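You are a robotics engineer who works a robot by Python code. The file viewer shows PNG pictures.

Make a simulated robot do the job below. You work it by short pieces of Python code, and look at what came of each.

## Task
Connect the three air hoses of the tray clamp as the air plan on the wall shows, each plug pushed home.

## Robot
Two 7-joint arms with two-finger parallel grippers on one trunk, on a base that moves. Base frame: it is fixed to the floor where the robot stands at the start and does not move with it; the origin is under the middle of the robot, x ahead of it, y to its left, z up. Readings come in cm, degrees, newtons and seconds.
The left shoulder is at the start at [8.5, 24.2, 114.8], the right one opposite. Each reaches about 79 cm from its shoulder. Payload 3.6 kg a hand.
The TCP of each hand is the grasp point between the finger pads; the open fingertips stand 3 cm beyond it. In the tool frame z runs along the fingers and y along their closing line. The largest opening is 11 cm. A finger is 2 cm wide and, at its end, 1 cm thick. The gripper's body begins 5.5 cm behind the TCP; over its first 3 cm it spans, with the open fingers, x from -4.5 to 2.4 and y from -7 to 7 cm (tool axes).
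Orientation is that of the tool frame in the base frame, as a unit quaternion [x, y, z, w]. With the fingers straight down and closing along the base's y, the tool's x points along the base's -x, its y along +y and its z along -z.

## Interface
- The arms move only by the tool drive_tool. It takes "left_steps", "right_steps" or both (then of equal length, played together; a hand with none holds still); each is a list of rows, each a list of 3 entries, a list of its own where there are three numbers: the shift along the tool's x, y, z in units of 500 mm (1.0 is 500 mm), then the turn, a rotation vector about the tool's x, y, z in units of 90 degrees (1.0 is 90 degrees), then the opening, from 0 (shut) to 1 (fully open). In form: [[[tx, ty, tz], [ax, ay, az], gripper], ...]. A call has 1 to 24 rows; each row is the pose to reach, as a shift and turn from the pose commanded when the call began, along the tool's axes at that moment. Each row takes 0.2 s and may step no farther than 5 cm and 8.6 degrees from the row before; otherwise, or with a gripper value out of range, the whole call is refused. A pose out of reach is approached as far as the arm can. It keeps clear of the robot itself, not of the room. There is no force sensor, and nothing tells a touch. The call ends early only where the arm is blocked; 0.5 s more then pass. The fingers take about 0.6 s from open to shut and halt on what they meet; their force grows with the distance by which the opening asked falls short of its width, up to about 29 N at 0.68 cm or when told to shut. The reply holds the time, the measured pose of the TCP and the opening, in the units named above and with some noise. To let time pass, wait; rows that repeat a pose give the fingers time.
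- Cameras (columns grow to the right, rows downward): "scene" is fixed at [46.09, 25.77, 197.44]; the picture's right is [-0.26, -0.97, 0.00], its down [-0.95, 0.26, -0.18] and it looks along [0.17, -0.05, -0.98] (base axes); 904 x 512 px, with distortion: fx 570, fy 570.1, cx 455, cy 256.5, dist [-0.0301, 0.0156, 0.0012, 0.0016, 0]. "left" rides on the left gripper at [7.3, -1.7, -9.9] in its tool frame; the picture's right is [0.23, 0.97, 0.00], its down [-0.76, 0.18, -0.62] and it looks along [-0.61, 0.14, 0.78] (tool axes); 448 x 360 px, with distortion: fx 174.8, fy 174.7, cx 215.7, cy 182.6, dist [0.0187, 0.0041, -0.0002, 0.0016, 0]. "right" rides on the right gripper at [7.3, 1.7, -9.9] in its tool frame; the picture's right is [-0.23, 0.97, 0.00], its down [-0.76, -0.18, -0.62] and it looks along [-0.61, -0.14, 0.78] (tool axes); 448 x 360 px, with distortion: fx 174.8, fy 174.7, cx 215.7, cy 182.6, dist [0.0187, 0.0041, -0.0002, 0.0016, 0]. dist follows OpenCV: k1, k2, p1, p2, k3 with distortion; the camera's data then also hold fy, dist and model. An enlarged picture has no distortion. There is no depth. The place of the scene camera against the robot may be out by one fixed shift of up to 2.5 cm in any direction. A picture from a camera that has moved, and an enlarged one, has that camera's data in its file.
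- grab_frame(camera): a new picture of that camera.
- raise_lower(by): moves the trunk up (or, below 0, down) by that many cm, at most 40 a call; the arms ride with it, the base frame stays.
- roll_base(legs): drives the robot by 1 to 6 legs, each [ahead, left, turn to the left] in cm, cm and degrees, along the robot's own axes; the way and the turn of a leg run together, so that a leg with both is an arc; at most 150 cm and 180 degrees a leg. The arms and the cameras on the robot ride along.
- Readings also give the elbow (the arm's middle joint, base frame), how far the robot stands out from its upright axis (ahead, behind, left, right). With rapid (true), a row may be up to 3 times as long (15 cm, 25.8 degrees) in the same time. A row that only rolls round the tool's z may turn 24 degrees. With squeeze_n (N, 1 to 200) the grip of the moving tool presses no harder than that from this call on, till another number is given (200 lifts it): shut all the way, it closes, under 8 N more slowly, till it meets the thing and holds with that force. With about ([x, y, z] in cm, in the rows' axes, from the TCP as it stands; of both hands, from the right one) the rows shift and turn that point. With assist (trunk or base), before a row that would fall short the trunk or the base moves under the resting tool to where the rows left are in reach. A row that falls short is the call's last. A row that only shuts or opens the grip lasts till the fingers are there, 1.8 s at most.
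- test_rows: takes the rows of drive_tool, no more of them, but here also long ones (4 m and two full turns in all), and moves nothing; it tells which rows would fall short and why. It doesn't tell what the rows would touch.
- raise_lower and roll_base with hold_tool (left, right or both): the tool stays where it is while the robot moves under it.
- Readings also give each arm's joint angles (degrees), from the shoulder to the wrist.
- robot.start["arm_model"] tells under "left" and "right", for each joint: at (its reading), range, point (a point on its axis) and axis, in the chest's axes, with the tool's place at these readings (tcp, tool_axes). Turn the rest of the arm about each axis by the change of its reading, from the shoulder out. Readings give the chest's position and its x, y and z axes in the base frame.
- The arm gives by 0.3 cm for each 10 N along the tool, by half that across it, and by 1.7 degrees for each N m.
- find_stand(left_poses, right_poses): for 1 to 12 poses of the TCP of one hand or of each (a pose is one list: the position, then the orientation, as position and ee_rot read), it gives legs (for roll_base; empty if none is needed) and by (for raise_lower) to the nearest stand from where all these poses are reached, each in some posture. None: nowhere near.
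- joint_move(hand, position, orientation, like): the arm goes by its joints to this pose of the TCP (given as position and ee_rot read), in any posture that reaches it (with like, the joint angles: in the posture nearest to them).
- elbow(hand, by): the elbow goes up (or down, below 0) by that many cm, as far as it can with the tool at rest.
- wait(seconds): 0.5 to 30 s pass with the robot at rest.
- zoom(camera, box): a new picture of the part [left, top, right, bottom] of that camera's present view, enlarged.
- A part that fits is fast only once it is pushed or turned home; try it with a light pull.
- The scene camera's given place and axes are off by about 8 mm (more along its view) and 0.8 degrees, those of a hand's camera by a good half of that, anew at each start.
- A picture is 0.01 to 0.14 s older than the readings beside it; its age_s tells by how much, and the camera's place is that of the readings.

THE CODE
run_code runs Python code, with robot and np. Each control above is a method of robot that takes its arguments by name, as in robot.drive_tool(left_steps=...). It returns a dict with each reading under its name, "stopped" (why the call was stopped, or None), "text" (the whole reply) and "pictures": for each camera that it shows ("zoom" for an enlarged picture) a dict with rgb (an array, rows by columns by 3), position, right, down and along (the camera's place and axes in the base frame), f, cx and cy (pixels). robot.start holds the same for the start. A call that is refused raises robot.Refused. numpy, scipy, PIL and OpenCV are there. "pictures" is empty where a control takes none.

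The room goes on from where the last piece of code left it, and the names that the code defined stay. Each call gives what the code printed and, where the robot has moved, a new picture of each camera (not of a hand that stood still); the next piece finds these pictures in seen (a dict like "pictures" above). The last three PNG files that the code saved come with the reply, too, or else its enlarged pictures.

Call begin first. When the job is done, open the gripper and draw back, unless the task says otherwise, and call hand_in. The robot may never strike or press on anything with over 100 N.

Request:
begin()

```text
The code runs in /workdir/runs/start0.
t: 0.0
left_position: [44.26, 34.43, 115.5]
left_ee_rot: [0.0, 1.0, 0.0, 0.001]
left_grip_width: 11.0
left_joint angles: [139.4, 62.3, -103.0, 102.5, 163.9, -136.6, 93.0]
left_elbow: [21.94, 50.56, 125.12]
right_position: [34.16, -6.72, 124.99]
right_ee_rot: [0.0, 1.0, 0.0, -0.001]
right_grip_width: 11.01
right_joint angles: [142.3, 23.3, -81.6, 101.0, -93.9, 131.4, -141.5]
right_elbow: [30.46, -33.94, 134.88]
trunk travel left (down, up): [-26.5, 49.8]
robot x, y, heading: [0.12, 0.04, 0.1]
stands out: [49.5, 27.0, 57.5, 39.9]
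chest position: [6.65, 0.06, 115.09]
chest axes: [[0.9834, 0.0, -0.1815], [0.0, 1.0, -0.0001], [0.1815, 0.0001, 0.9834]]
at 0 s; pictures: scene, right, left
```

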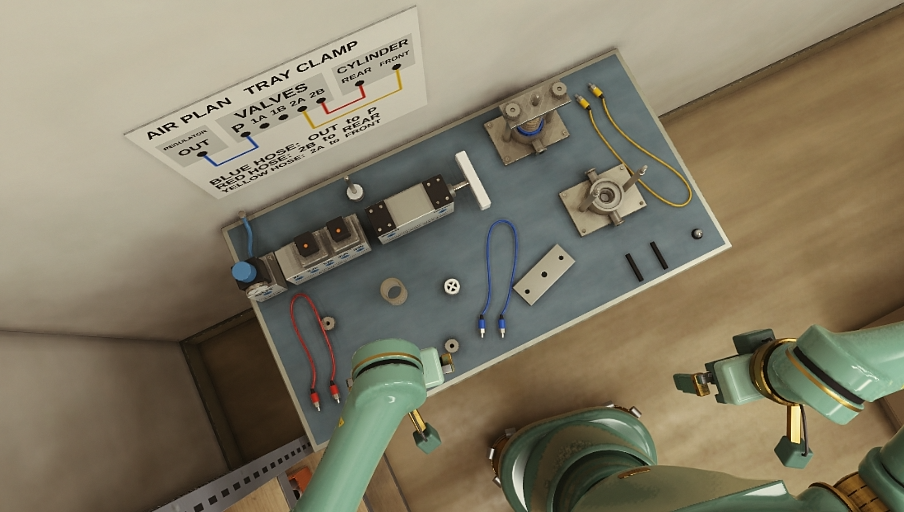

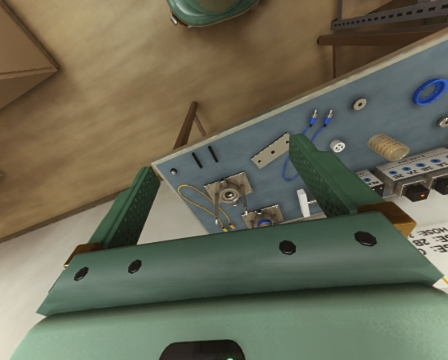

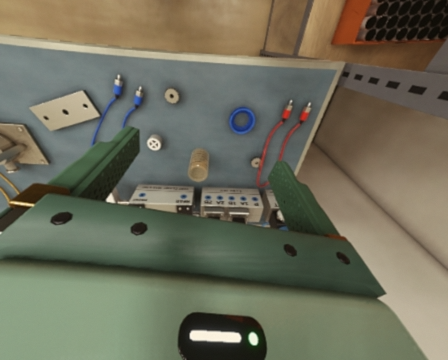

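```python
import numpy as np, cv2
from PIL import Image
print(robot.start.keys())
print(robot.start['arm_model'])
for k,p in robot.start['pictures'].items():
    print(k,{a:b for a,b in p.items() if a!='rgb'})
r=robot.zoom(camera='scene',box=[110,0,440,210]); Image.fromarray(r['pictures']['zoom']['rgb']).save('a.png')
r=robot.zoom(camera='scene',box=[215,140,505,320]); Image.fromarray(r['pictures']['zoom']['rgb']).save('b.png')
r=robot.zoom(camera='scene',box=[260,200,600,430]); Image.fromarray(r['pictures']['zoom']['rgb']).save('c.png')
print(r['pictures']['zoom']['rgb'].shape,{a:b for a,b in r['pictures']['zoom'].items() if a!='rgb'})
```

```text
dict_keys(['stopped', 'text', 't', 'left_position', 'left_ee_rot', 'left_grip_width', 'left_joint angles', 'left_elbow', 'right_position', 'right_ee_rot', 'right_grip_width', 'right_joint angles', 'right_elbow', 'trunk travel left (down, up)', 'robot x, y, heading', 'stands out', 'chest position', 'chest axes', 'pictures', 'arm_model'])
{'left': {'at': [139.36, 62.27, -103.05, 102.46, 163.86, -136.55, 93.03], 'range': [[-66.0, 170.0], [-23.0, 147.0], [-147.0, 147.0], [2.0, 144.0], [-164.0, 164.0], [-164.0, 164.0], [-172.0, 172.0]], 'point': [[1.94, 17.35, 0.02], [1.94, 24.16, 0.02], [4.77, 32.44, 3.33], [13.52, 50.45, 12.53], [20.84, 46.84, 17.72], [33.57, 34.43, 25.93], [34.57, 34.44, 20.52]], 'axis': [[0.0, -1.0, -0.0001], [-0.7591, -0.0001, 0.6509], [-0.3029, -0.8851, -0.3533], [0.6094, 0.1052, -0.7858], [-0.6501, 0.6337, -0.4193], [-0.9413, 0.045, 0.3345], [-0.1819, -0.0002, 0.9833]], 'slides': [False, False, False, False, False, False, False], 'tcp': [37.02, 34.44, 7.25], 'tool_axes': [[-0.9833, -0.0007, -0.1819], [-0.0008, 1.0, 0.0], [0.1819, 0.0002, -0.9833]]}, 'right': {'at': [142.34, 23.28, -81.59, 100.99, -93.94, 131.42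, -141.46], 'range': [[-66.0, 170.0], [-23.0, 147.0], [-147.0, 147.0], [2.0, 144.0], [-164.0, 164.0], [-164.0, 164.0], [-172.0, 172.0]], 'point': [[1.94, -17.38, 0.02], [1.94, -24.19, 0.02], [7.19, -27.89, 6.82], [19.8, -33.87, 23.87], [21.6, -25.58, 28.51], [21.86, -6.63, 33.46], [22.86, -6.63, 28.05]], 'axis': [[0.0, -1.0, -0.0001], [0.7919, 0.0001, -0.6106], [0.5609, -0.3952, 0.7274], [-0.8187, -0.1344, 0.5583], [0.0137, 0.9674, 0.253], [-0.4404, 0.6773, -0.5893], [0.181, 0.0004, -0.9835]], 'slides': [False, False, False, False, False, False, False], 'tcp': [25.3, -6.62, 14.78], 'tool_axes': [[-0.9835, -0.0004, -0.181], [-0.0005, 1.0, 0.0004], [0.181, 0.0004, -0.9835]]}}
scene {'position': array([ 46.09,  25.77, 197.44]), 'right': array([-0.2619, -0.9651,  0.    ]), 'down': array([-0.9498,  0.2578, -0.1771]), 'along': array([ 0.1709, -0.0464, -0.9842]), 'f': 570.0, 'cx': 455.0, 'cy': 256.5, 'fy': 570.1, 'dist': array([-0.0301,  0.0156,  0.0012,  0.0016,  0.    ]), 'model': 'radial', 'age_s': 0.125}
right {'position': array([ 26.8 ,  -4.89, 134.82]), 'right': array([ 0.2276,  0.9737, -0.0012]), 'down': array([ 0.7624, -0.1774,  0.6224]), 'along': array([ 0.6057, -0.1425, -0.7827]), 'f': 174.8, 'cx': 215.7, 'cy': 182.6, 'fy': 174.7, 'dist': array([ 0.0187,  0.0041, -0.0002,  0.0016,  0.    ]), 'model': 'radial', 'age_s': 0.13}
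left {'position': array([ 37.05,  32.78, 125.48]), 'right': array([-0.2273,  0.9738,  0.0014]), 'down': array([0.762 , 0.1769, 0.623 ]), 'along': array([ 0.6065,  0.1428, -0.7822]), 'f': 174.8, 'cx': 215.7, 'cy': 182.6, 'fy': 174.7, 'dist': array([ 0.0187,  0.0041, -0.0002,  0.0016,  0.    ]), 'model': 'radial', 'age_s': 0.109}
(513, 904, 3) {'position': array([ 46.09,  25.77, 197.44]), 'right': array([-0.2619, -0.9651,  0.    ]), 'down': array([-0.9498,  0.2578, -0.1771]), 'along': array([ 0.1709, -0.0464, -0.9842]), 'f': 1264.1, 'cx': 508.6, 'cy': 126.0, 'age_s': 0.125}
at 0 s; pictures: a.png, b.png, c.png
```

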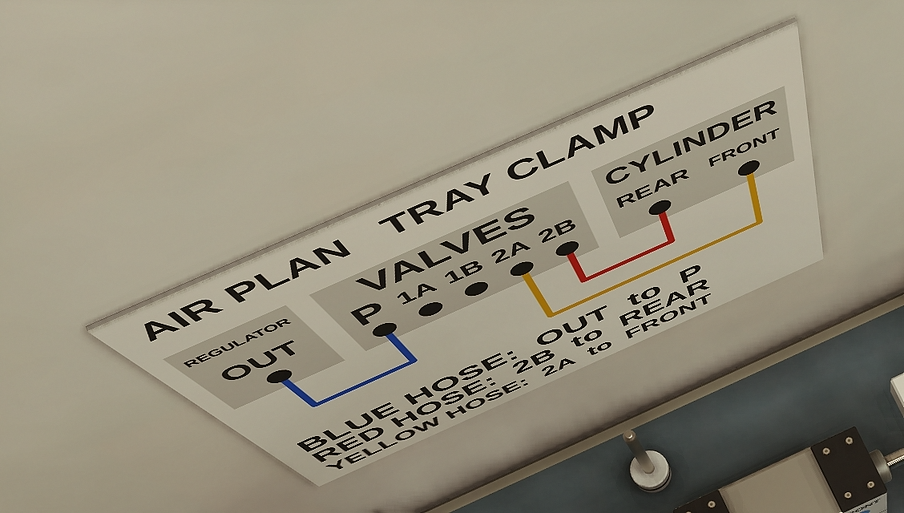

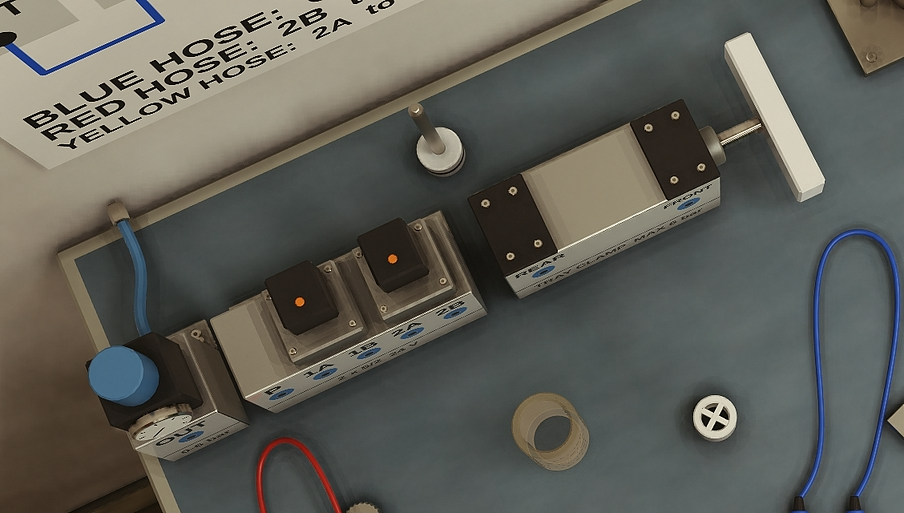

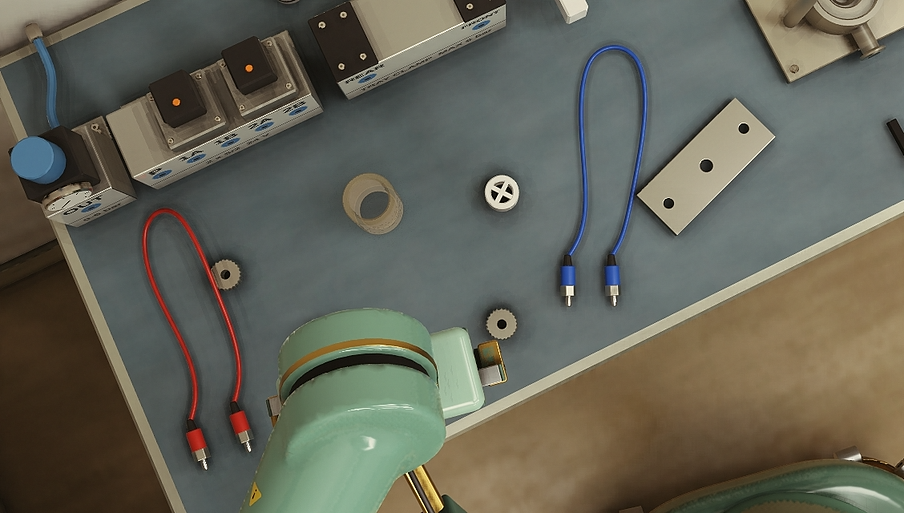

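```python
def Z(cam,box,name):
    r=robot.zoom(camera=cam,box=box); p=r['pictures']['zoom']; Image.fromarray(p['rgb']).save(name); return p
z1=Z('scene',[440,290,550,352],'a.png')
z2=Z('scene',[470,40,760,260],'b.png')
z3=Z('left',[110,150,310,260],'c.png')
```

```text
at 0 s; pictures: a.png, b.png, c.png
```

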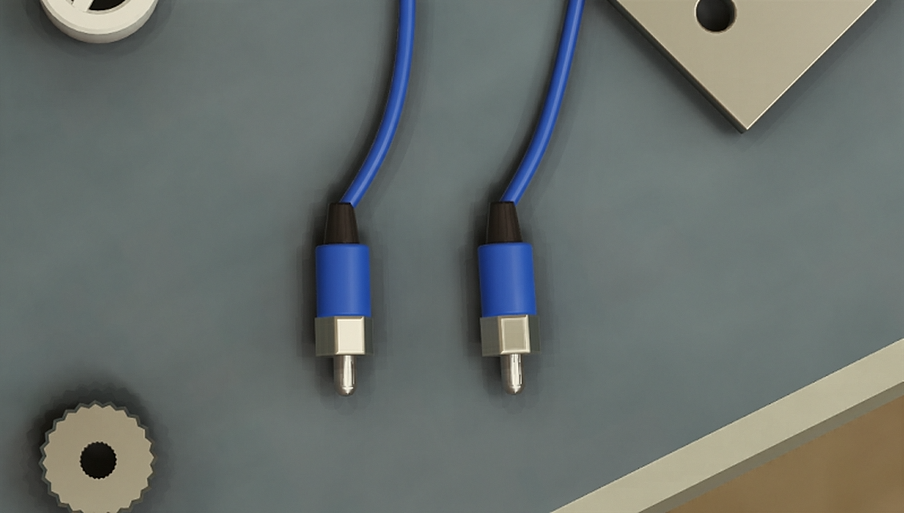

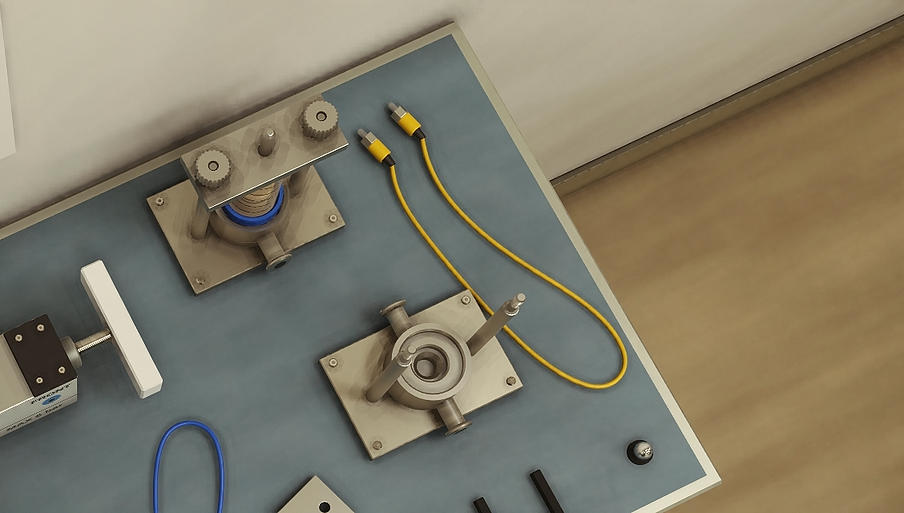

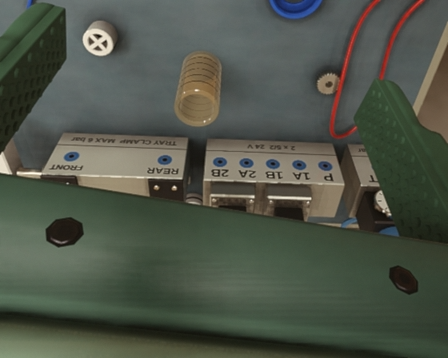

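```python
from scipy.spatial.transform import Rotation as Rot
np.set_printoptions(precision=2,suppress=True,linewidth=160)
def ray(p,u,v):
    fy=p.get('fy',p['f'])
    if 'dist' in p and p['dist'] is not None:
        K=np.array([[p['f'],0,p['cx']],[0,fy,p['cy']],[0,0,1.]])
        x,y=cv2.undistortPoints(np.array([[[u,v]]],float),K,np.array(p['dist'],float))[0,0]
    else: x,y=(u-p['cx'])/p['f'],(v-p['cy'])/fy
    d=x*np.array(p['right'])+y*np.array(p['down'])+np.array(p['along'])
    return np.array(p['position'],float),d/np.linalg.norm(d)
def proj(p,P):
    P=np.atleast_2d(P)-np.array(p['position']); Rm=np.array([p['right'],p['down'],p['along']])
    c=P@Rm.T
    K=np.array([[p['f'],0,p['cx']],[0,p.get('fy',p['f']),p['cy']],[0,0,1.]])
    d=np.array(p['dist'],float) if p.get('dist') is not None else np.zeros(5)
    return cv2.projectPoints(c.astype(float),np.zeros(3),np.zeros(3),K,d)[0][:,0]
def onz(p,u,v,z):
    o,d=ray(p,u,v); return o+d*(z-o[2])/d[2]
def tri(rays):
    A=np.zeros((3,3));b=np.zeros(3)
    for o,d in rays:
        M=np.eye(3)-np.outer(d,d);A+=M;b+=M@o
    P=np.linalg.solve(A,b)
    return P,np.array([np.linalg.norm(np.cross(P-o,d)) for o,d in rays])
S0=robot.start['pictures']['scene'];L0=robot.start['pictures']['left'];R0=robot.start['pictures']['right']
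for n,s,l,r in [('nut',(452,345),(172,96),(359,104)),('cross',(452,286),(154,143),(339,147)),('bluetip1',(483,337),(138,87),(330,110)),('bluetip2',(503,337),(119,75),(316,109)),('plate',(544,274),(66,111),(273,152)),('nut2',(329,323),(257,163),None),('redtip',(318,410),(310,102),None),('ball',(698,234),None,(173,171))]:
    rs=[ray(S0,*s)]+([ray(L0,*l)] if l else [])+([ray(R0,*r)] if r else [])
    print(n,*tri(rs))
zb=robot.zoom(camera='scene',box=[215,140,505,320])['pictures']['zoom']
for n,s,l in [('P',(281,394),(326,166)),('1A',(325,373),(299,165)),('1B',(369,353),(273,164)),('2A',(412,333),(246,163)),('2B',(455,313),(219,162)),('REAR',(543,272),(165,160)),('FRONT',(688,204),(71,157))]:
    print(n,*tri([ray(zb,*s),ray(z3,*l)]))
```

```text
nut [47.56 26.26 87.79] [1.37 0.55 0.93]
cross [58.4  23.29 88.51] [1.32 0.7  0.98]
bluetip1 [47.53 19.93 87.45] [1.24 0.53 0.88]
bluetip2 [46.46 16.43 87.31] [1.38 0.6  0.93]
plate [56.12  5.29 87.43] [1.28 0.96 0.82]
nut2 [58.82 48.29 86.35] [0.73 0.73]
redtip [42.91 53.86 85.97] [0.85 0.85]
ball [ 57.17 -27.71  84.99] [0.48 0.48]
P [68.39 51.13 89.5 ] [0.52 0.52]
1A [69.13 47.93 89.28] [0.43 0.43]
1B [69.75 44.73 89.19] [0.4 0.4]
2A [70.41 41.49 89.09] [0.29 0.29]
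2B [71.03 38.23 89.05] [0.18 0.18]
REAR [72.27 31.63 88.99] [0.09 0.09]
FRONT [74.13 20.5  89.37] [0.2 0.2]
at 0 s; pictures: 008_zoom.png
```

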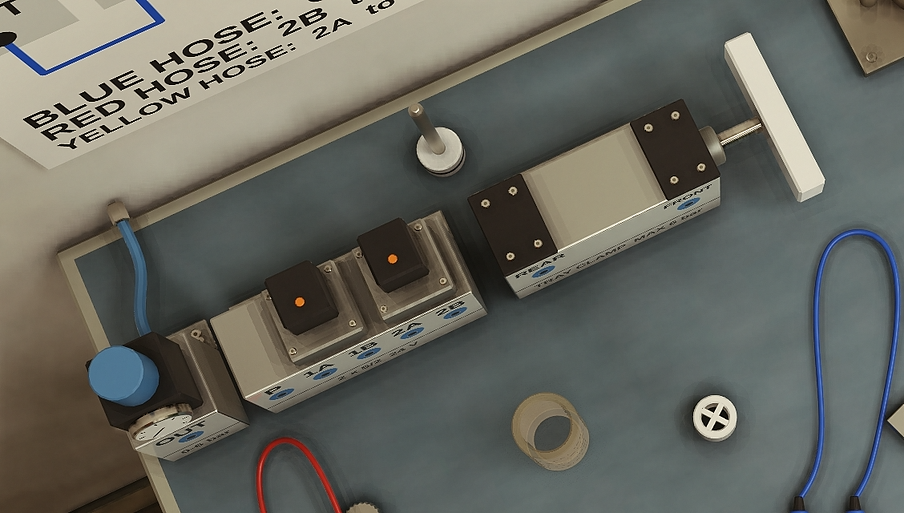

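```python
state={'last':robot.start}
def meas(h,r=None):
    r=r or state['last']
    return np.array(r[h+'_position'],float),Rot.from_quat(r[h+'_ee_rot'])
cmd={h:meas(h) for h in('left','right')}
grip={'left':1.0,'right':1.0}
def sync(h=None):
    for k in ([h] if h else ['left','right']): cmd[k]=meas(k)
def upd(r):
    if 'left_position' in r: state['last']=r
    return r
def ori(yaw,tilt=0,roll=0):
    # yaw: heading of -tool x; tilt: fingers lean forward (toward heading) from straight down; roll about heading
    return Rot.from_euler('z',yaw,degrees=True)*Rot.from_euler('x',roll,degrees=True)*Rot.from_euler('y',-tilt,degrees=True)*Rot.from_quat([0,1,0,0])
def mkrows(h,wps,step=4.0,astep=7.5,g=None):
    p0,R0_=cmd[h]; rows=[]; pa,Ra=p0,R0_; poses=[]
    for pb,Rb in wps:
        pb=np.array(pb,float); rv=(Ra.inv()*Rb).as_rotvec()
        n=max(1,int(np.ceil(max(np.linalg.norm(pb-pa)/step,np.degrees(np.linalg.norm(rv))/astep))))
        for i in range(1,n+1):
            poses.append((pa+(pb-pa)*i/n,Ra*Rot.from_rotvec(rv*i/n)))
        pa,Ra=pb,Rb
    return poses
def torow(base,pose,g):
    p0,R0_=base;p,R=pose
    return [list(map(float,R0_.inv().apply(p-p0)/50)),list(map(float,(R0_.inv()*R).as_rotvec()/(np.pi/2))),float(g)]
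def path(h,wps,step=4.0,astep=7.5,g=None,verbose=True,**kw):
    if g is not None: grip[h]=g
    poses=mkrows(h,wps,step,astep)
    while poses:
        ch,poses=poses[:20],poses[20:]
        rows=[torow(cmd[h],q,grip[h]) for q in ch]
        r=upd(robot.drive_tool(**{h+'_steps':rows},**kw))
        cmd[h]=ch[-1]
        if r['stopped']:
            print('STOPPED',r['stopped']); print(r['text']); sync(h); break
    p,R=meas(h)
    if verbose: print(h,'at',p,'err',p-cmd[h][0],'rot err',np.degrees((R*cmd[h][1].inv()).as_rotvec()),'w',r[h+'_grip_width'],'J',r[h+'_joint angles'])
    return r
def move(h,p,R=None,**kw): return path(h,[(p,R if R is not None else cmd[h][1])],**kw)
def test(h,wps,step=4.0,astep=7.5):
    rows=[torow(cmd[h],(np.array(p,float),R),grip[h]) for p,R in wps]
    return robot.test_rows(**{h+'_steps':rows})['text']
def setgrip(h,g,n=2,**kw):
    grip[h]=g
    r=upd(robot.drive_tool(**{h+'_steps':[[[0,0,0],[0,0,0],float(g)]]*n},**kw)); print(h,'width',r[h+'_grip_width'],r['stopped']); return r
def G(cam,name=None):
    p=robot.grab_frame(camera=cam)['pictures'][cam]
    if name: Image.fromarray(p['rgb']).save(name)
    return p
for c in [(317,450),(731,245),(616,48),(222,231)]: print(onz(S0,*c,85))
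print(ori(0,30).apply([0,0,1]))
r=move('left',[30,30,122],ori(0,0))
print(r['text'])
```

```text
[36.51 55.53 85.  ]
[ 53.33 -33.96  85.  ]
[100.68 -25.02  85.  ]
[83.14 64.83 85.  ]
[ 0.5   0.   -0.87]
left at [ 41.33  33.44 116.87] err [11.33  3.44 -5.13] rot err [ 0.11 -0.23  0.11] w 11.0 J [169.1, 56.6, -137.2, 107.9, 163.8, -117.0, 77.2]
t: 1.2
left_position: [41.33, 33.44, 116.87]
left_ee_rot: [-0.001, 1.0, 0.001, 0.002]
left_grip_width: 11.0
left_joint angles: [169.1, 56.6, -137.2, 107.9, 163.8, -117.0, 77.2]
left_elbow: [17.12, 49.16, 131.9]
left hand out of reach, approached as far as the arm can: row 2 (row 2: joint 1, 5 at its end (1 is at the shoulder); short by 3.0 cm and 0.0 degrees)
right_position: [34.14, -6.77, 125.03]
right_ee_rot: [0.0, 1.0, 0.0, -0.001]
right_grip_width: 11.01
right_joint angles: [142.3, 23.3, -81.6, 101.0, -94.0, 131.4, -141.5]
right_elbow: [30.47, -34.0, 135.15]
left joints allow a turn about the tool's z of: [250.0, -90.0]
trunk travel left (down, up): [-26.5, 49.8]
robot x, y, heading: [0.12, 0.04, 0.1]
stands out: [46.5, 27.0, 56.9, 40.0]
chest position: [6.6, 0.04, 115.13]
chest axes: [[0.9835, 0.0001, -0.1809], [-0.0001, 1.0, 0.0001], [0.1809, -0.0001, 0.9835]]
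at 1 s; pictures: scene, left
```

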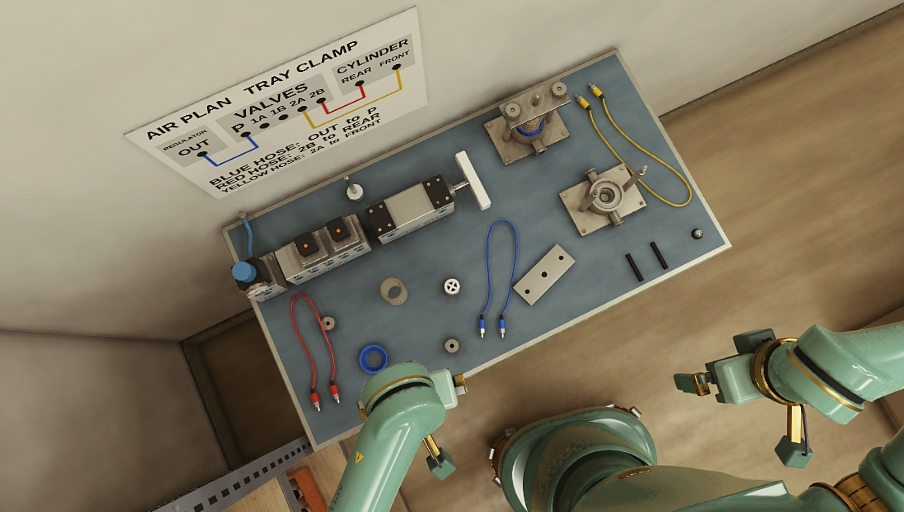

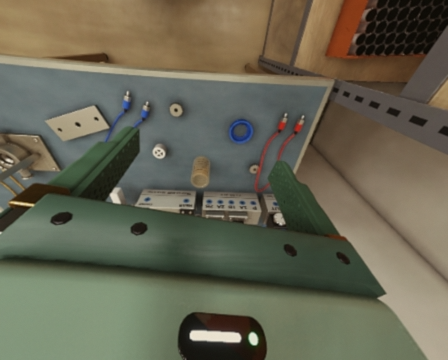

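```python
sync()
def path(h,wps,step=4.0,astep=7.5,g=None,verbose=True,**kw):
    if g is not None: grip[h]=g
    poses=mkrows(h,wps,step,astep); ok=True
    while poses:
        ch,poses=poses[:20],poses[20:]
        rows=[torow(cmd[h],q,grip[h]) for q in ch]
        r=upd(robot.drive_tool(**{h+'_steps':rows},**kw))
        cmd[h]=ch[-1]
        if r['stopped'] or 'out of reach' in r['text'] or 'blocked' in r['text']:
            print('STOPPED',r['stopped']); print(r['text']); sync(h); ok=False; break
    p,R=meas(h)
    if verbose: print(h,'at',p,'err',p-cmd[h][0],'rot err',np.degrees((R*cmd[h][1].inv()).as_rotvec()),'w',r[h+'_grip_width'],'J',r[h+'_joint angles'])
    r['ok']=ok; state['ok']=ok
    return r
AM=robot.start['arm_model']
def chest(r=None):
    r=r or state['last']; return np.array(r['chest position'],float),np.array(r['chest axes'],float).T
def fk(h,q,ch=None,full=False):
    m=AM[h]; cp,cR=ch or chest(); R=np.eye(3);t=np.zeros(3); pts=[];axs=[]
    for i in range(7):
        a=np.array(m['axis'][i]);a=a/np.linalg.norm(a);p=np.array(m['point'][i])
        pts.append(cp+cR@(R@p+t));axs.append(cR@R@a)
        Ri=cv2.Rodrigues(a*np.radians(q[i]-m['at'][i]))[0]
        t=t+R@(p-Ri@p);R=R@Ri
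    P=cp+cR@(R@np.array(m['tcp'])+t); RR=cR@R@np.array(m['tool_axes']).T
    return (P,RR,np.array(pts),np.array(axs)) if full else (P,RR)
for h in('left','right'):
    P,RR,pts,_=fk(h,state['last'][h+'_joint angles'],full=True);print(P,Rot.from_matrix(RR).as_quat(),meas(h)[0]);print(pts)
za=Z('scene',[100,320,440,512],'a.png')
zl=Z('left',[230,0,448,175],'b.png')
zr=Z('right',[230,0,448,175],'c.png')
```

```text
[ 41.36  33.54 116.87] [-0.  1.  0.  0.] [ 41.33  33.44 116.87]
[[  8.51  17.39 114.8 ]
 [  8.51  24.2  114.8 ]
 [ 10.37  32.01 119.6 ]
 [ 17.33  49.15 131.58]
 [ 25.93  45.48 134.08]
 [ 41.3   33.49 135.87]
 [ 41.32  33.51 130.37]]
[ 34.19  -6.59 125.07] [-0.  1.  0.  0.] [ 34.14  -6.77 125.03]
[[  8.51 -17.34 114.8 ]
 [  8.51 -24.15 114.8 ]
 [ 14.91 -27.85 120.53]
 [ 30.41 -33.84 135.  ]
 [ 33.02 -25.55 139.24]
 [ 34.18  -6.6  144.06]
 [ 34.19  -6.6  138.56]]
at 1 s; pictures: a.png, b.png, c.png
```

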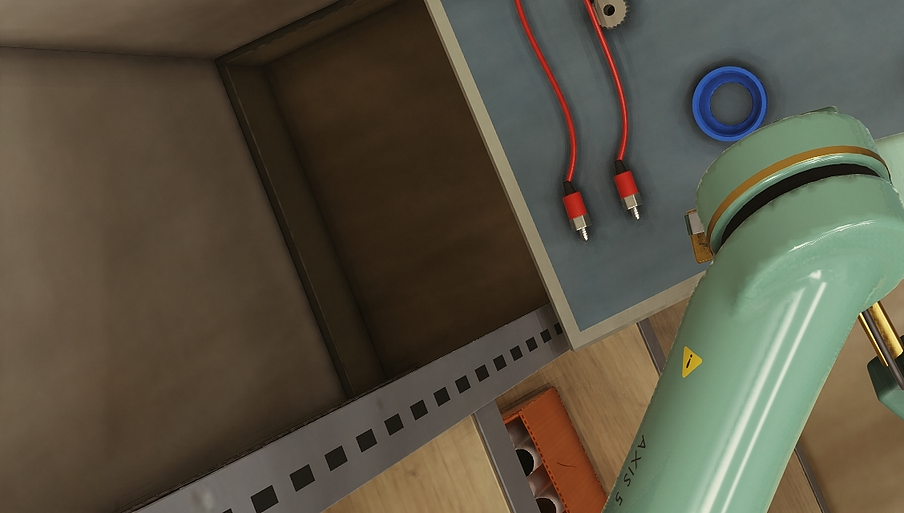

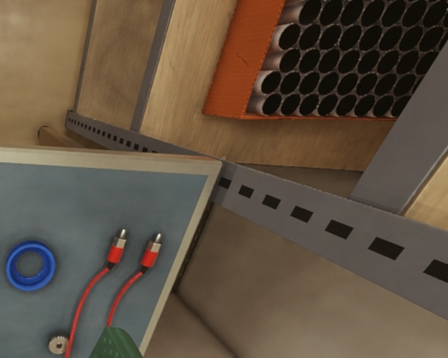

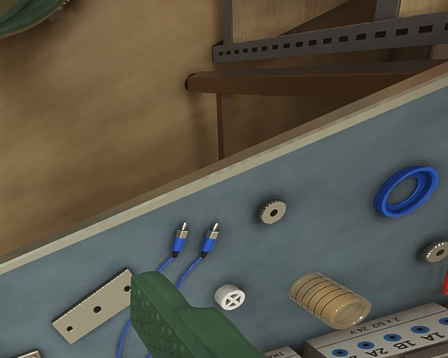

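```python
print(onz(zl,68,112,0),onz(zl,66,127,0),onz(zr,213,45,0),onz(zr,213,61,0))
def hl(p,u,v):
    o,d=ray(p,u,v); return o[:2],d[:2]/np.linalg.norm(d[:2])
def ix(a,b):
    t=np.linalg.solve(np.array([a[1],-b[1]]).T,b[0]-a[0]); return a[0]+t[0]*a[1]
print('upright',ix(hl(za,263,498),hl(zl,385,247)),ix(hl(za,263,498),hl(zr,400,40)),ix(hl(zl,385,247),hl(zr,400,40)))
print('leg foot',onz(zr,192,82,0))
print('base front',onz(S0,560,415,25),onz(S0,500,440,25),onz(S0,640,410,25))
def ortho(p,z,xr,yr,s=10,yaw=0,org=(0,0)):
    xs=np.arange(xr[1],xr[0],-1/s);ys=np.arange(yr[1],yr[0],-1/s)
    X,Y=np.meshgrid(xs,ys,indexing='ij');c,sn=np.cos(np.radians(yaw)),np.sin(np.radians(yaw))
    P=np.stack([org[0]+c*X-sn*Y,org[1]+sn*X+c*Y,np.full_like(X,z)],-1).reshape(-1,3)
    C=(P-p['position'])@np.array([p['right'],p['down'],p['along']]).T
    x,y=C[:,0]/C[:,2],C[:,1]/C[:,2]
    if p.get('dist') is not None:
        k1,k2,p1,p2,k3=p['dist'];r2=x*x+y*y;f=1+k1*r2+k2*r2*r2
        x,y=x*f+2*p1*x*y+p2*(r2+2*x*x),y*f+p1*(r2+2*y*y)+2*p2*x*y
    u=(x*p['f']+p['cx']).reshape(X.shape).astype('f4');v=(y*p.get('fy',p['f'])+p['cy']).reshape(X.shape).astype('f4')
    return cv2.remap(np.ascontiguousarray(p['rgb']),u,v,cv2.INTER_CUBIC)
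def grid(im,xr,yr,s,d=10):
    im=im.copy()
    for x in range(int(np.ceil(xr[0]/d)*d),int(xr[1])+1,d):
        r=int((xr[1]-x)*s);cv2.line(im,(0,r),(im.shape[1],r),(255,255,0),1);cv2.putText(im,str(x),(2,r-2),0,0.45,(255,255,255),1)
    for y in range(int(np.ceil(yr[0]/d)*d),int(yr[1])+1,d):
        c=int((yr[1]-y)*s);cv2.line(im,(c,0),(c,im.shape[0]),(255,255,0),1);cv2.putText(im,str(y),(c+2,12),0,0.45,(255,255,255),1)
    return im
YAW=10.7
zs=robot.zoom(camera='scene',box=[200,30,750,470])['pictures']['zoom']
xr,yr=(35,105),(-50,60)
Image.fromarray(grid(ortho(seen['scene'],85,xr,yr,11,YAW),xr,yr,11)).save('a.png')
```

```text
[35.44 57.94  0.  ] [38.89 58.69  0.  ] [33.62 59.59  0.  ] [37.18 60.13  0.  ]
upright [36.64 62.21] [36.88 61.3 ] [36.16 56.61]
leg foot [40.71 54.98  0.  ]
base front [22.43  0.31 25.  ] [20.26 19.23 25.  ] [ 17.58 -22.82  25.  ]
at 1 s; pictures: a.png
```

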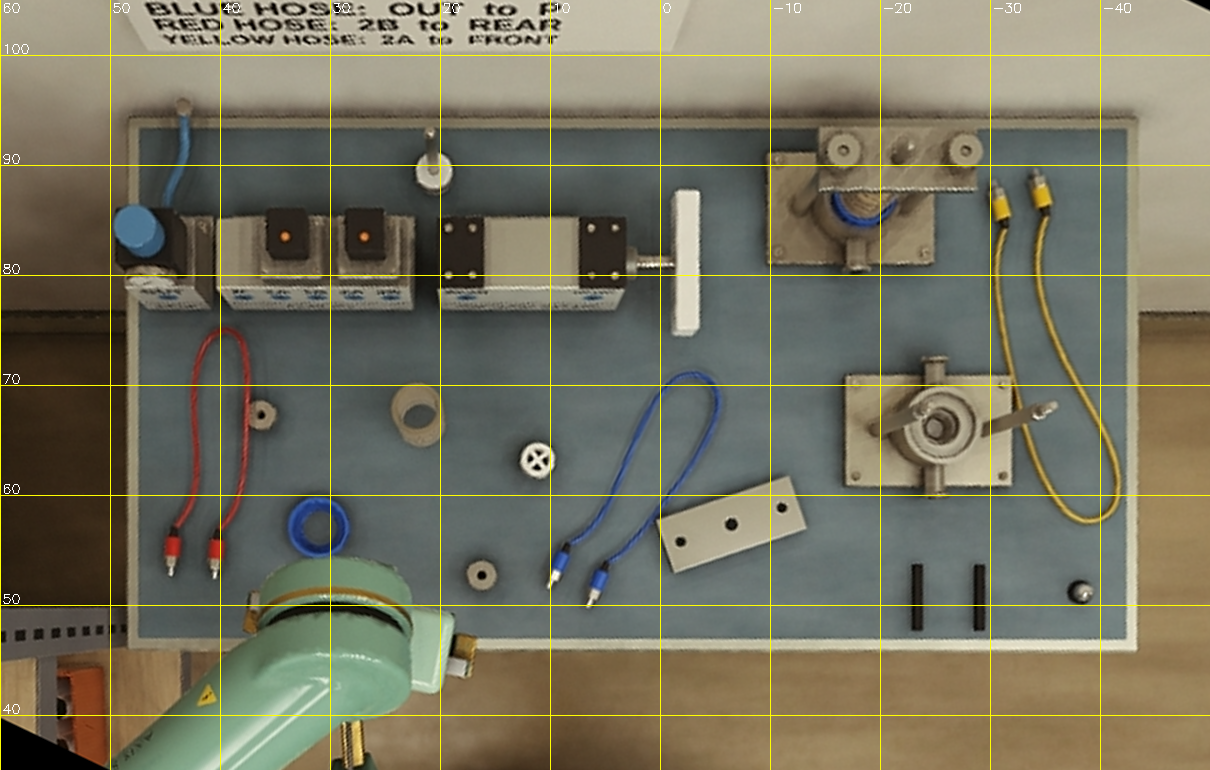

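```python
RB=Rot.from_euler('z',YAW,degrees=True)
def W(x,y=None,z=None):
    v=np.array([x,y,z],float) if y is not None else np.array(x,float)
    return RB.apply(v)
def B(p): return RB.inv().apply(p)
def O(yaw=0,tilt=0,roll=0): return ori(yaw+YAW,tilt,roll)
for z in (0,30,60): print('box',z,B(onz(R0,57,70,z)),B(onz(S0,862,326,z)))
r=upd(robot.roll_base(legs=[[0,-9,0],[0,0,10.6],[13,0,0]])); print(r['text']); sync()
print(B(meas('left')[0]),B(r['left_elbow']),B([*r['robot x, y, heading'][:2],0]))
```

```text
box 0 [  -2.19 -109.28    0.  ] [  -1.59 -115.19    0.  ]
box 30 [  3.95 -87.14  30.  ] [  6.26 -95.14  30.  ]
box 60 [ 10.1 -65.   60. ] [ 14.11 -75.09  60.  ]
t: 5.0
left_position: [47.29, 34.2, 116.92]
left_ee_rot: [-0.093, 0.996, 0.001, 0.001]
left_grip_width: 11.0
left_joint angles: [169.1, 56.7, -137.1, 107.9, 163.8, -117.1, 77.2]
left_elbow: [20.79, 44.98, 131.6]
right_position: [47.58, -6.65, 125.09]
right_ee_rot: [-0.092, 0.996, 0.0, -0.001]
right_grip_width: 11.01
right_joint angles: [142.3, 23.3, -81.6, 101.0, -93.9, 131.4, -141.4]
right_elbow: [49.13, -34.16, 135.13]
trunk travel left (down, up): [-26.5, 49.8]
robot x, y, heading: [12.89, -6.37, 10.5]
stands out: [46.5, 28.1, 56.9, 39.9]
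chest position: [19.21, -5.25, 115.28]
chest axes: [[0.9669, 0.1805, -0.1805], [-0.1836, 0.983, -0.0001], [0.1774, 0.0332, 0.9836]]
[ 52.82  24.83 116.92] [ 28.78  40.34 131.6 ] [11.48 -8.65  0.  ]
at 5 s; pictures: scene, right, left
```

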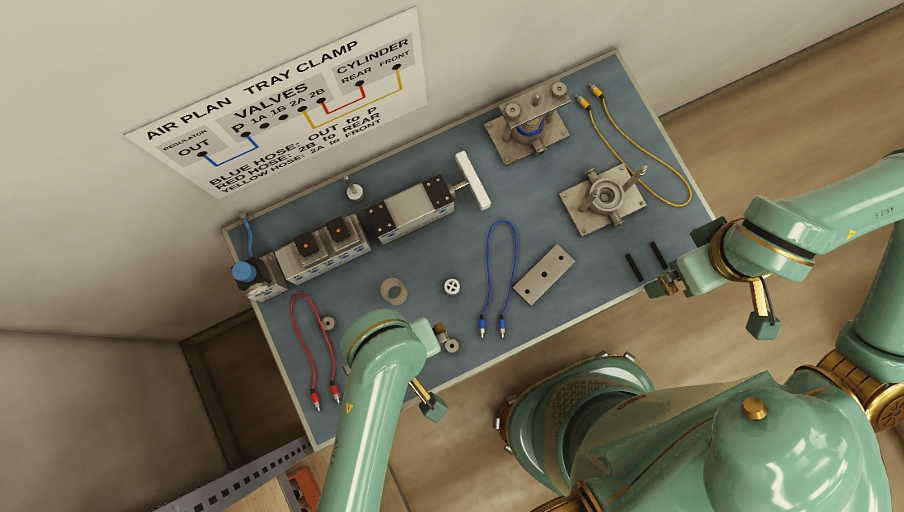

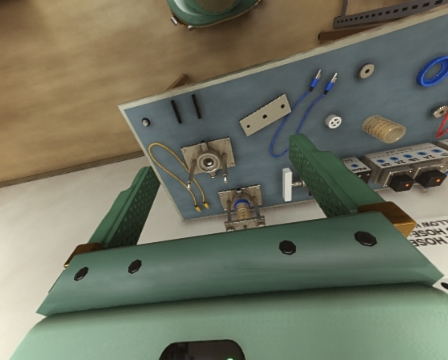

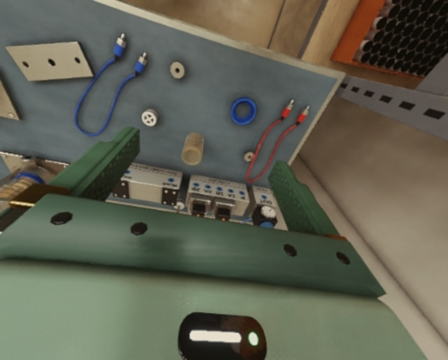

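```python
def ik(h,P,R,q0,ch=None,it=60,cen=0.0):
    rg=np.array(AM[h]['range']);q=np.array(q0,float);Rm=R.as_matrix();mid=rg.mean(1);half=(rg[:,1]-rg[:,0])/2
    for k in range(it):
        p,RR,pts,axs=fk(h,q,ch,True)
        e=np.r_[(P-p)/30,cv2.Rodrigues(Rm@RR.T)[0].ravel()]
        J=np.r_[np.cross(axs,p-pts).T/30,axs.T]
        Ji=J.T@np.linalg.inv(J@J.T+1e-3*np.eye(6))
        dq=Ji@e
        if cen and k<it-8: dq+=(np.eye(7)-np.linalg.pinv(J)@J)@(-cen*((q-mid)/half)**5)
        m=np.abs(dq).max()
        if m>0.4:dq*=0.4/m
        q=np.clip(q+np.degrees(dq),rg[:,0],rg[:,1])
        if not cen and np.linalg.norm(e)<1e-3:break
    p,RR,pts,_=fk(h,q,ch,True)
    err=np.linalg.norm(np.r_[(P-p)/30,cv2.Rodrigues(Rm@RR.T)[0].ravel()])
    return q,err,np.minimum(q-rg[:,0],rg[:,1]-q).min(),B(pts[3])
rng=np.random.default_rng(0)
def sols(h,P,R,n=25,ch=None):
    rg=np.array(AM[h]['range']);out=[]
    for i in range(n):
        q,e,m,el=ik(h,P,R,rng.uniform(rg[:,0],rg[:,1]),ch,cen=0.5)
        if e<5e-3 and all(np.abs(q-o[0]).max()>25 for o in out): out.append((q,m,el))
    return sorted(out,key=lambda o:-o[1])
def tcp_for(Pg,R,d=2.4): return np.array(Pg)-R.apply([0,0,d])
import time;t=time.time()
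for n,h,P,R in [('OUT','left',W(75,44,89),O(0,25)),('REAR','left',W(75,17,89),O(0,25)),('FRONT','left',W(75,6,89),O(0,25)),('redpick','left',W(55,42,85.7),O(180,25)),('bluepick','left',W(54,7,85.7),O(160,25)),('ypick','right',W(87,-33,85.7),O(10,25))]:
    print(n)
    for q,m,el in sols(h,tcp_for(P,R),R): print('  ',q.round(0),round(m),el.round(0))
print(time.time()-t)
```

```text
OUT
   [ 63.  51. -31.  61.  86. -91.  21.] 59 [ 38.  39. 104.]
   [ 89.   3.  84.  61. -26. -94. -37.] 26 [ 50.  20. 109.]
   [90.  2. 86. 61. 96. 93. 86.] 25 [ 50.  20. 110.]
   [  78.   59.  -64.   61. -124.   77.  158.] 14 [ 37.  41. 109.]
   [-53. 142.   2.  61. -16.  35. 139.] 5 [ 43.  35. 124.]
   [-62. 126.  40.  61. 133. -48.   7.] 4 [ 39.  40. 119.]
REAR
   [ 82.  44. -74.  90.  85. -89.  72.] 54 [ 43.  35. 108.]
   [  56.   27.  -29.   90.   72. -118.   66.] 46 [42. 28. 97.]
   [ 51. -11.  15.  90. 119. 128. 119.] 12 [42. 10. 93.]
   [-59. 144.  45.  90.  98. -50.  71.] 3 [ 45.  32. 122.]
FRONT
   [  76.   27.  -66.   87.   80. -103.   85.] 50 [ 47.  27. 104.]
   [ 109.   27. -116.   87. -124.   67. -130.] 31 [ 49.  27. 118.]
   [ 50. -14.  -1.  87. 121. 127. 136.] 9 [41.  8. 93.]
redpick
   [ 100.   63. -110.   70. -120.  119.  -34.] 37 [ 36.  42. 114.]
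   [  85.   64.  -85.   70.  137. -131. -126.] 27 [ 36.  42. 111.]
   [ 96.  -2. 102.  70.  34. 105. -98.] 21 [ 51.  17. 112.]
   [  95.   -2.  102.   70.  -79. -105.  148.] 21 [ 51.  17. 112.]
   [-54. 132.  17.  70. -76.  91. -31.] 12 [ 41.  38. 122.]
   [  67.    3.   57.   70.    6. -164. -171.] 0 [47. 20. 99.]
bluepick
   [ 102.   28. -110.   94. -107.  108.    8.] 37 [ 49.  28. 115.]
   [  94.   30.  -99.   94.  141. -118.  -96.] 23 [ 48.  28. 111.]
ypick
   [ 81.  14. -51.  33.  73. -78.  24.] 31 [ 49. -38. 106.]
   [ 75.  -1.   9.  33.  23. -87.  11.] 22 [ 49. -33. 104.]
   [ 80. -11.  49.  33. -14. -82.  -3.] 12 [ 50. -29. 106.]
   [ 86. -14.  73.  33. 100.  75. 127.] 9 [ 50. -28. 108.]
   [  89.   17.  -85.   33. -119.   67.  168.] 4 [ 50. -39. 109.]
7.807276725769043
at 5 s; pictures: none, as the robot has not moved
```

```python
Pt,Rt=W(58,16,116),O(0,20)
q,e,m,el=ik('left',Pt,Rt,[85,45,-60,90,85,-100,50],cen=0.5);print(q,e,m,el)
q0=np.array(state['last']['left_joint angles'])
for s in np.linspace(0,1,9):
    p,RR,pts,_=fk('left',q0+(q-q0)*s,full=True);print(B(p).round(0),B(pts[3]).round(0),B(pts[5]).round(0))
qL=q
```

```text
[ 132.47   55.74  -91.53  115.83  138.63 -116.26   99.34] 0.0 25.368349880270983 [ 36.87  39.54 125.5 ]
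[ 53.  25. 117.] [ 29.  40. 132.] [ 53.  25. 136.]
[ 54.  24. 117.] [ 30.  40. 131.] [ 53.  23. 136.]
[ 54.  22. 116.] [ 31.  40. 131.] [ 53.  22. 135.]
[ 55.  21. 116.] [ 32.  40. 130.] [ 53.  20. 135.]
[ 56.  20. 116.] [ 33.  40. 129.] [ 53.  19. 135.]
[ 56.  19. 116.] [ 34.  40. 128.] [ 52.  18. 134.]
[ 57.  18. 116.] [ 35.  40. 128.] [ 52.  17. 134.]
[ 57.  17. 116.] [ 36.  40. 127.] [ 52.  16. 134.]
[ 58.  16. 116.] [ 37.  40. 126.] [ 52.  16. 134.]
at 5 s; pictures: none, as the robot has not moved
```

```python
def st(h='left'):
    r=state['last'];p,R=meas(h);print(h,'B',B(p),'elbow B',B(r[h+'_elbow']),'J',r[h+'_joint angles'],'chest',r['chest position'])
r=move('left',W(60,20,112),O(0,20));st()
r=move('left',W(63,22,104),O(0,25));st()
```

```text
left at [ 55.23  30.77 111.9 ] err [-0.01 -0.02 -0.1 ] rot err [ 0.13  0.24 -0.3 ] w 11.0 J [146.0, 58.9, -117.0, 115.5, 129.2, -96.6, 81.8]
left B [ 59.98  19.98 111.9 ] elbow B [ 33.63  40.82 127.14] J [146.0, 58.9, -117.0, 115.5, 129.2, -96.6, 81.8] chest [19.29, -5.26, 115.41]
left at [ 57.72  33.21 103.82] err [-0.1  -0.1  -0.18] rot err [-0.2   0.29 -0.4 ] w 11.0 J [133.2, 63.4, -117.6, 117.3, 107.6, -83.2, 78.1]
left B [ 62.88  21.92 103.82] elbow B [ 34.35  42.05 122.7 ] J [133.2, 63.4, -117.6, 117.3, 107.6, -83.2, 78.1] chest [19.26, -5.28, 115.41]
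at 7 s; pictures: scene, left
```

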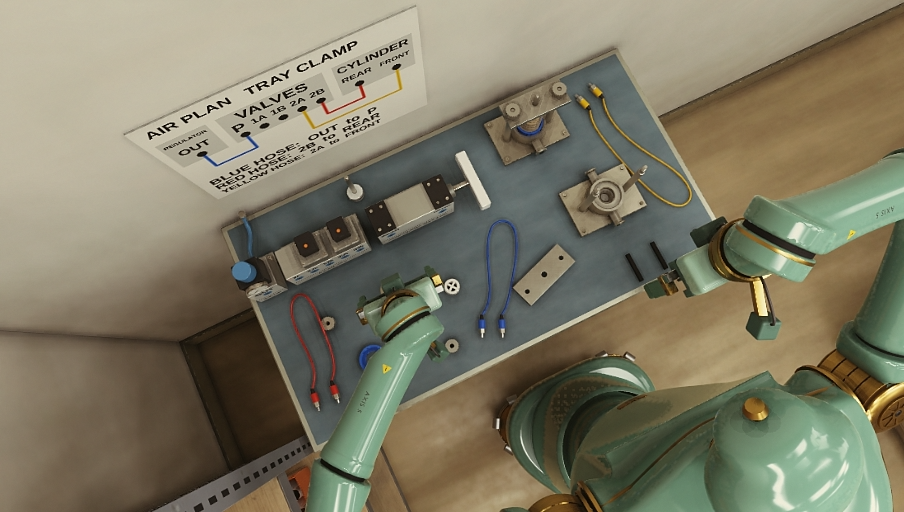

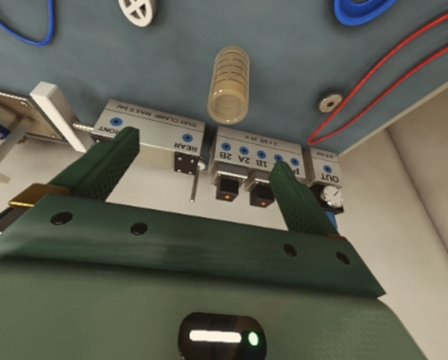

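```python
def ZZ(cam,box): return robot.zoom(camera=cam,box=[int(b) for b in box])['pictures']['zoom']
def show(p,name,rot=True,s=2):
    im=p['rgb'] if isinstance(p,dict) else p
    if rot: im=im[::-1,::-1]
    im=cv2.resize(np.ascontiguousarray(im),None,fx=s,fy=s,interpolation=cv2.INTER_CUBIC);Image.fromarray(im).save(name)
a=ZZ('left',[200,100,360,228]);show(a,'a.png')
b=ZZ('left',[90,30,280,182]);show(b,'b.png')
c=ZZ('left',[205,125,280,185]);show(c,'c.png')
print({k:v for k,v in c.items() if k!='rgb'},c['rgb'].shape)
```

```text
{'position': array([ 47.45,  29.63, 109.96]), 'right': array([-0.38,  0.92, -0.1 ]), 'down': array([0.39, 0.25, 0.88]), 'along': array([ 0.84,  0.3 , -0.46]), 'f': 1045.6, 'cx': 64.6, 'cy': 343.9, 'age_s': 0.116} (358, 448, 3)
at 7 s; pictures: a.png, b.png, c.png
```

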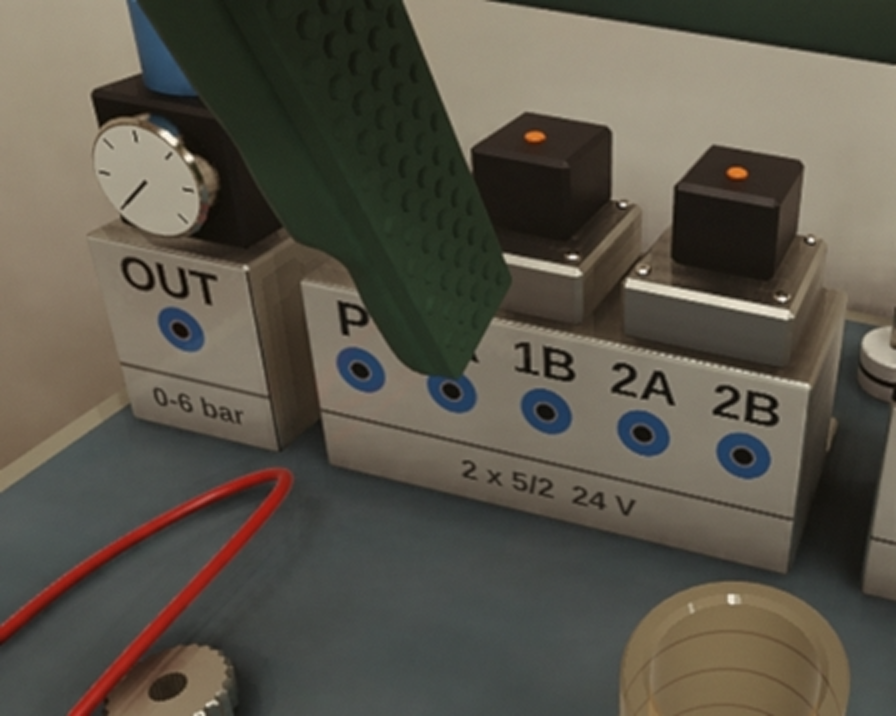

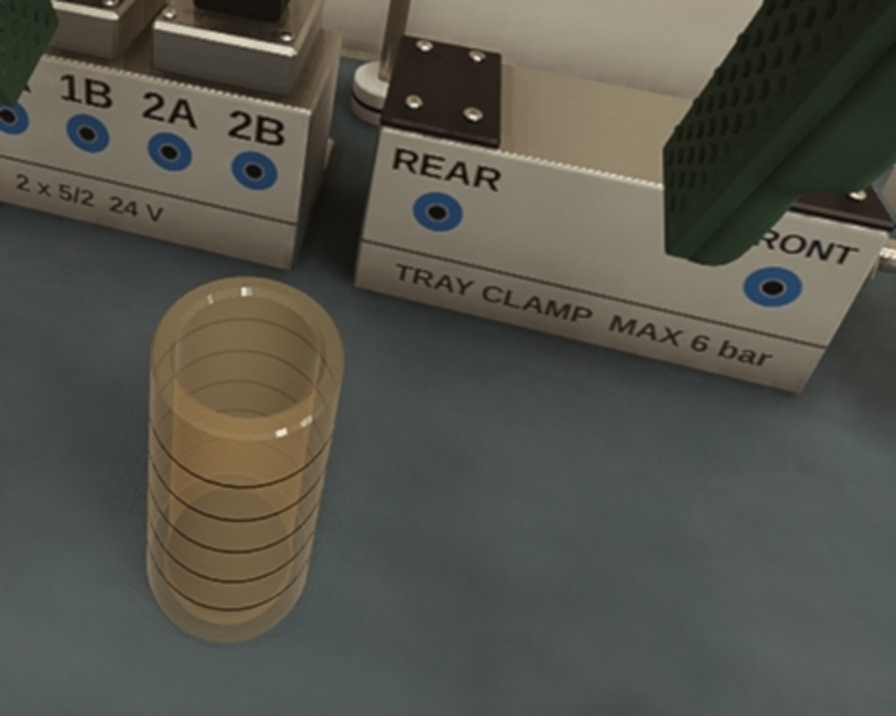

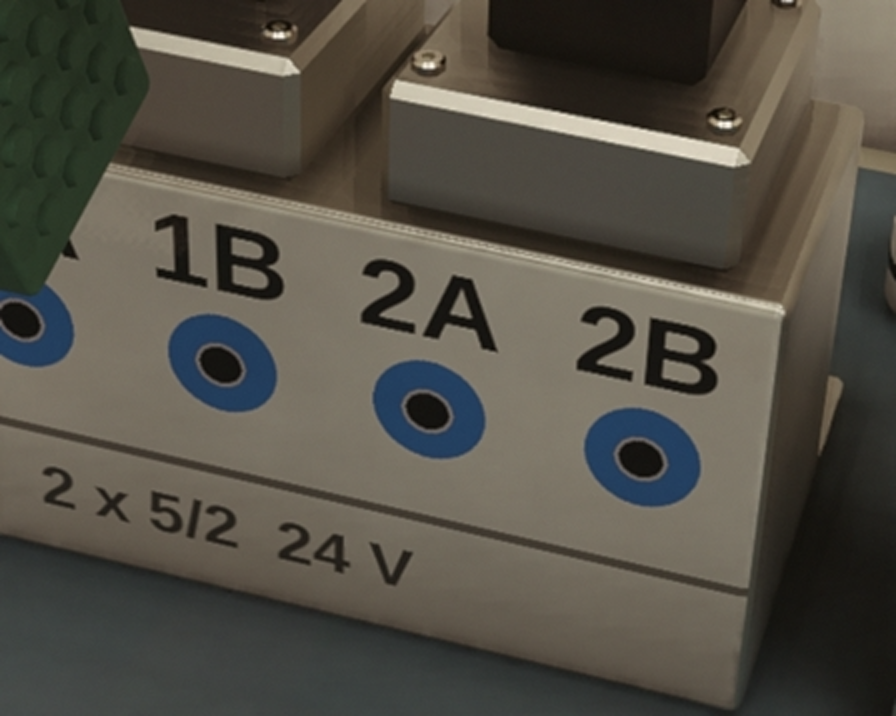

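```python
ports={'OUT':W(76.8,44.3,89.2),'P':W(76.8,37.5,89.2),'1A':W(76.8,34.2,89.2),'1B':W(76.8,31,89.2),'2A':W(76.8,27.7,89.2),'2B':W(76.8,24.4,89.2),'REAR':W(76.8,17.7,89.2),'FRONT':W(76.8,6.4,89.2)}
def box_at(u,v,w=75,W_=448,H_=360):
    h=w*H_/W_; l=min(max(u-w/2,0),W_-w);t=min(max(v-h/2,0),H_-h); return [round(l),round(t),round(l+w),round(t+h)]
def rings(p):
    im=p['rgb'].astype(float); m=((im[...,2]-im[...,0])/(im.sum(-1)+30)>0.17).astype('u1')
    m=cv2.morphologyEx(m,cv2.MORPH_OPEN,np.ones((2,2),'u1'),anchor=(0,0)) if False else cv2.medianBlur(m,3)
    cs,hi=cv2.findContours(m,cv2.RETR_CCOMP,cv2.CHAIN_APPROX_NONE);out=[]
    for i,c in enumerate(cs):
        if hi[0][i][3]>=0 or hi[0][i][2]<0 or len(c)<30: continue
        x,y,w,h=cv2.boundingRect(c)
        if x<1 or y<1 or x+w>=m.shape[1] or y+h>=m.shape[0]: continue
        e=cv2.fitEllipse(c);A=np.pi*e[1][0]*e[1][1]/4
        if abs(cv2.contourArea(c)/A-1)>0.03: continue
        pts=c[:,0]-np.array(e[0]);th=np.radians(e[2]);q=pts@np.array([[np.cos(th),-np.sin(th)],[np.sin(th),np.cos(th)]])
        rr=np.hypot(q[:,0]/e[1][0]*2,q[:,1]/e[1][1]*2)
        if np.std(rr)>0.04: continue
        out.append((np.array(e[0]),e[1]))
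    return out
CAL={'left':np.zeros(6),'right':np.zeros(6)}
def corr(p,h,x=None):
    x=CAL[h] if x is None else x
    M=np.array([p['right'],p['down'],p['along']]).T;U,_,Vt=np.linalg.svd(M);M=U@Vt
    q=dict(p);q['position']=p['position']+M@x[:3];M2=M@cv2.Rodrigues(np.array(x[3:6],float))[0]
    q['right'],q['down'],q['along']=M2.T;return q
obs=[];views=[]
def survey(h,names=None):
    f=G(h);views.append((h,f));fc=corr(f,h);got=[]
    for n in names or ports:
        u,v=proj(fc,ports[n])[0]
        if not(8<u<440 and 8<v<250): continue
        z=ZZ(h,box_at(u,v));pr=proj(corr(z,h),ports[n])[0];rs=rings(z)
        if not rs: continue
        c,ax=min(rs,key=lambda r:np.linalg.norm(r[0]-pr))
        if np.linalg.norm(c-pr)<0.85*max(ax):
            obs.append((h,len(views)-1,n,{k:v for k,v in z.items() if k!='rgb'},c));got.append((n,(c-pr).round(0).tolist()))
    print(got)
survey('left')
for pos,R in [((64,32,103),O(0,15)),((66,12,103),O(20,10)),((62,28,101),O(-25,35)),((66,20,101),O(30,35))]:
    move('left',W(pos),R,verbose=False);st()
    if not state['ok']:break
    upd(robot.wait(seconds=0.5));survey('left')
```

```text
[('1B', [34.0, 18.0]), ('2A', [33.0, 17.0]), ('2B', [30.0, 15.0]), ('REAR', [20.0, 11.0]), ('FRONT', [1.0, 2.0])]
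left B [ 63.9   32.01 103.04] elbow B [ 32.15  43.64 120.74] J [130.9, 68.8, -116.9, 100.4, 120.6, -91.3, 56.8] chest [19.28, -5.29, 115.41]
[('P', [24.0, 10.0]), ('1A', [22.0, 8.0]), ('1B', [14.0, 6.0]), ('2A', [10.0, 4.0]), ('2B', [5.0, 2.0]), ('FRONT', [-41.0, -15.0])]
left B [ 65.91  11.75 102.82] elbow B [ 43.71  31.51 127.51] J [132.2, 35.5, -121.5, 98.3, 129.4, -86.9, 100.7] chest [19.41, -5.08, 114.95]
[('1B', [-32.0, -12.0]), ('2A', [-36.0, -15.0]), ('REAR', [41.0, 21.0]), ('FRONT', [40.0, 15.0])]
left B [ 61.98  27.88 100.9 ] elbow B [ 26.33  46.28 116.34] J [124.5, 82.6, -112.5, 116.8, 105.0, -64.8, 28.1] chest [19.44, -5.11, 114.95]
[('OUT', [57.0, 24.0]), ('P', [39.0, 19.0]), ('1A', [30.0, 17.0]), ('1B', [19.0, 15.0]), ('2A', [13.0, 14.0]), ('2B', [7.0, 12.0]), ('REAR', [-7.0, 9.0])]
left B [ 66.01  19.93 101.2 ] elbow B [ 40.21  37.36 123.61] J [128.3, 49.4, -120.9, 116.6, 93.6, -92.6, 127.6] chest [19.23, -5.11, 114.99]
[('P', [-32.0, -0.0]), ('1A', [-38.0, -4.0]), ('1B', [-47.0, -10.0]), ('2B', [39.0, 41.0]), ('REAR', [41.0, 41.0]), ('FRONT', [39.0, 36.0])]
at 16 s; pictures: scene, left, 073_zoom.png, 074_zoom.png, 075_zoom.png
```

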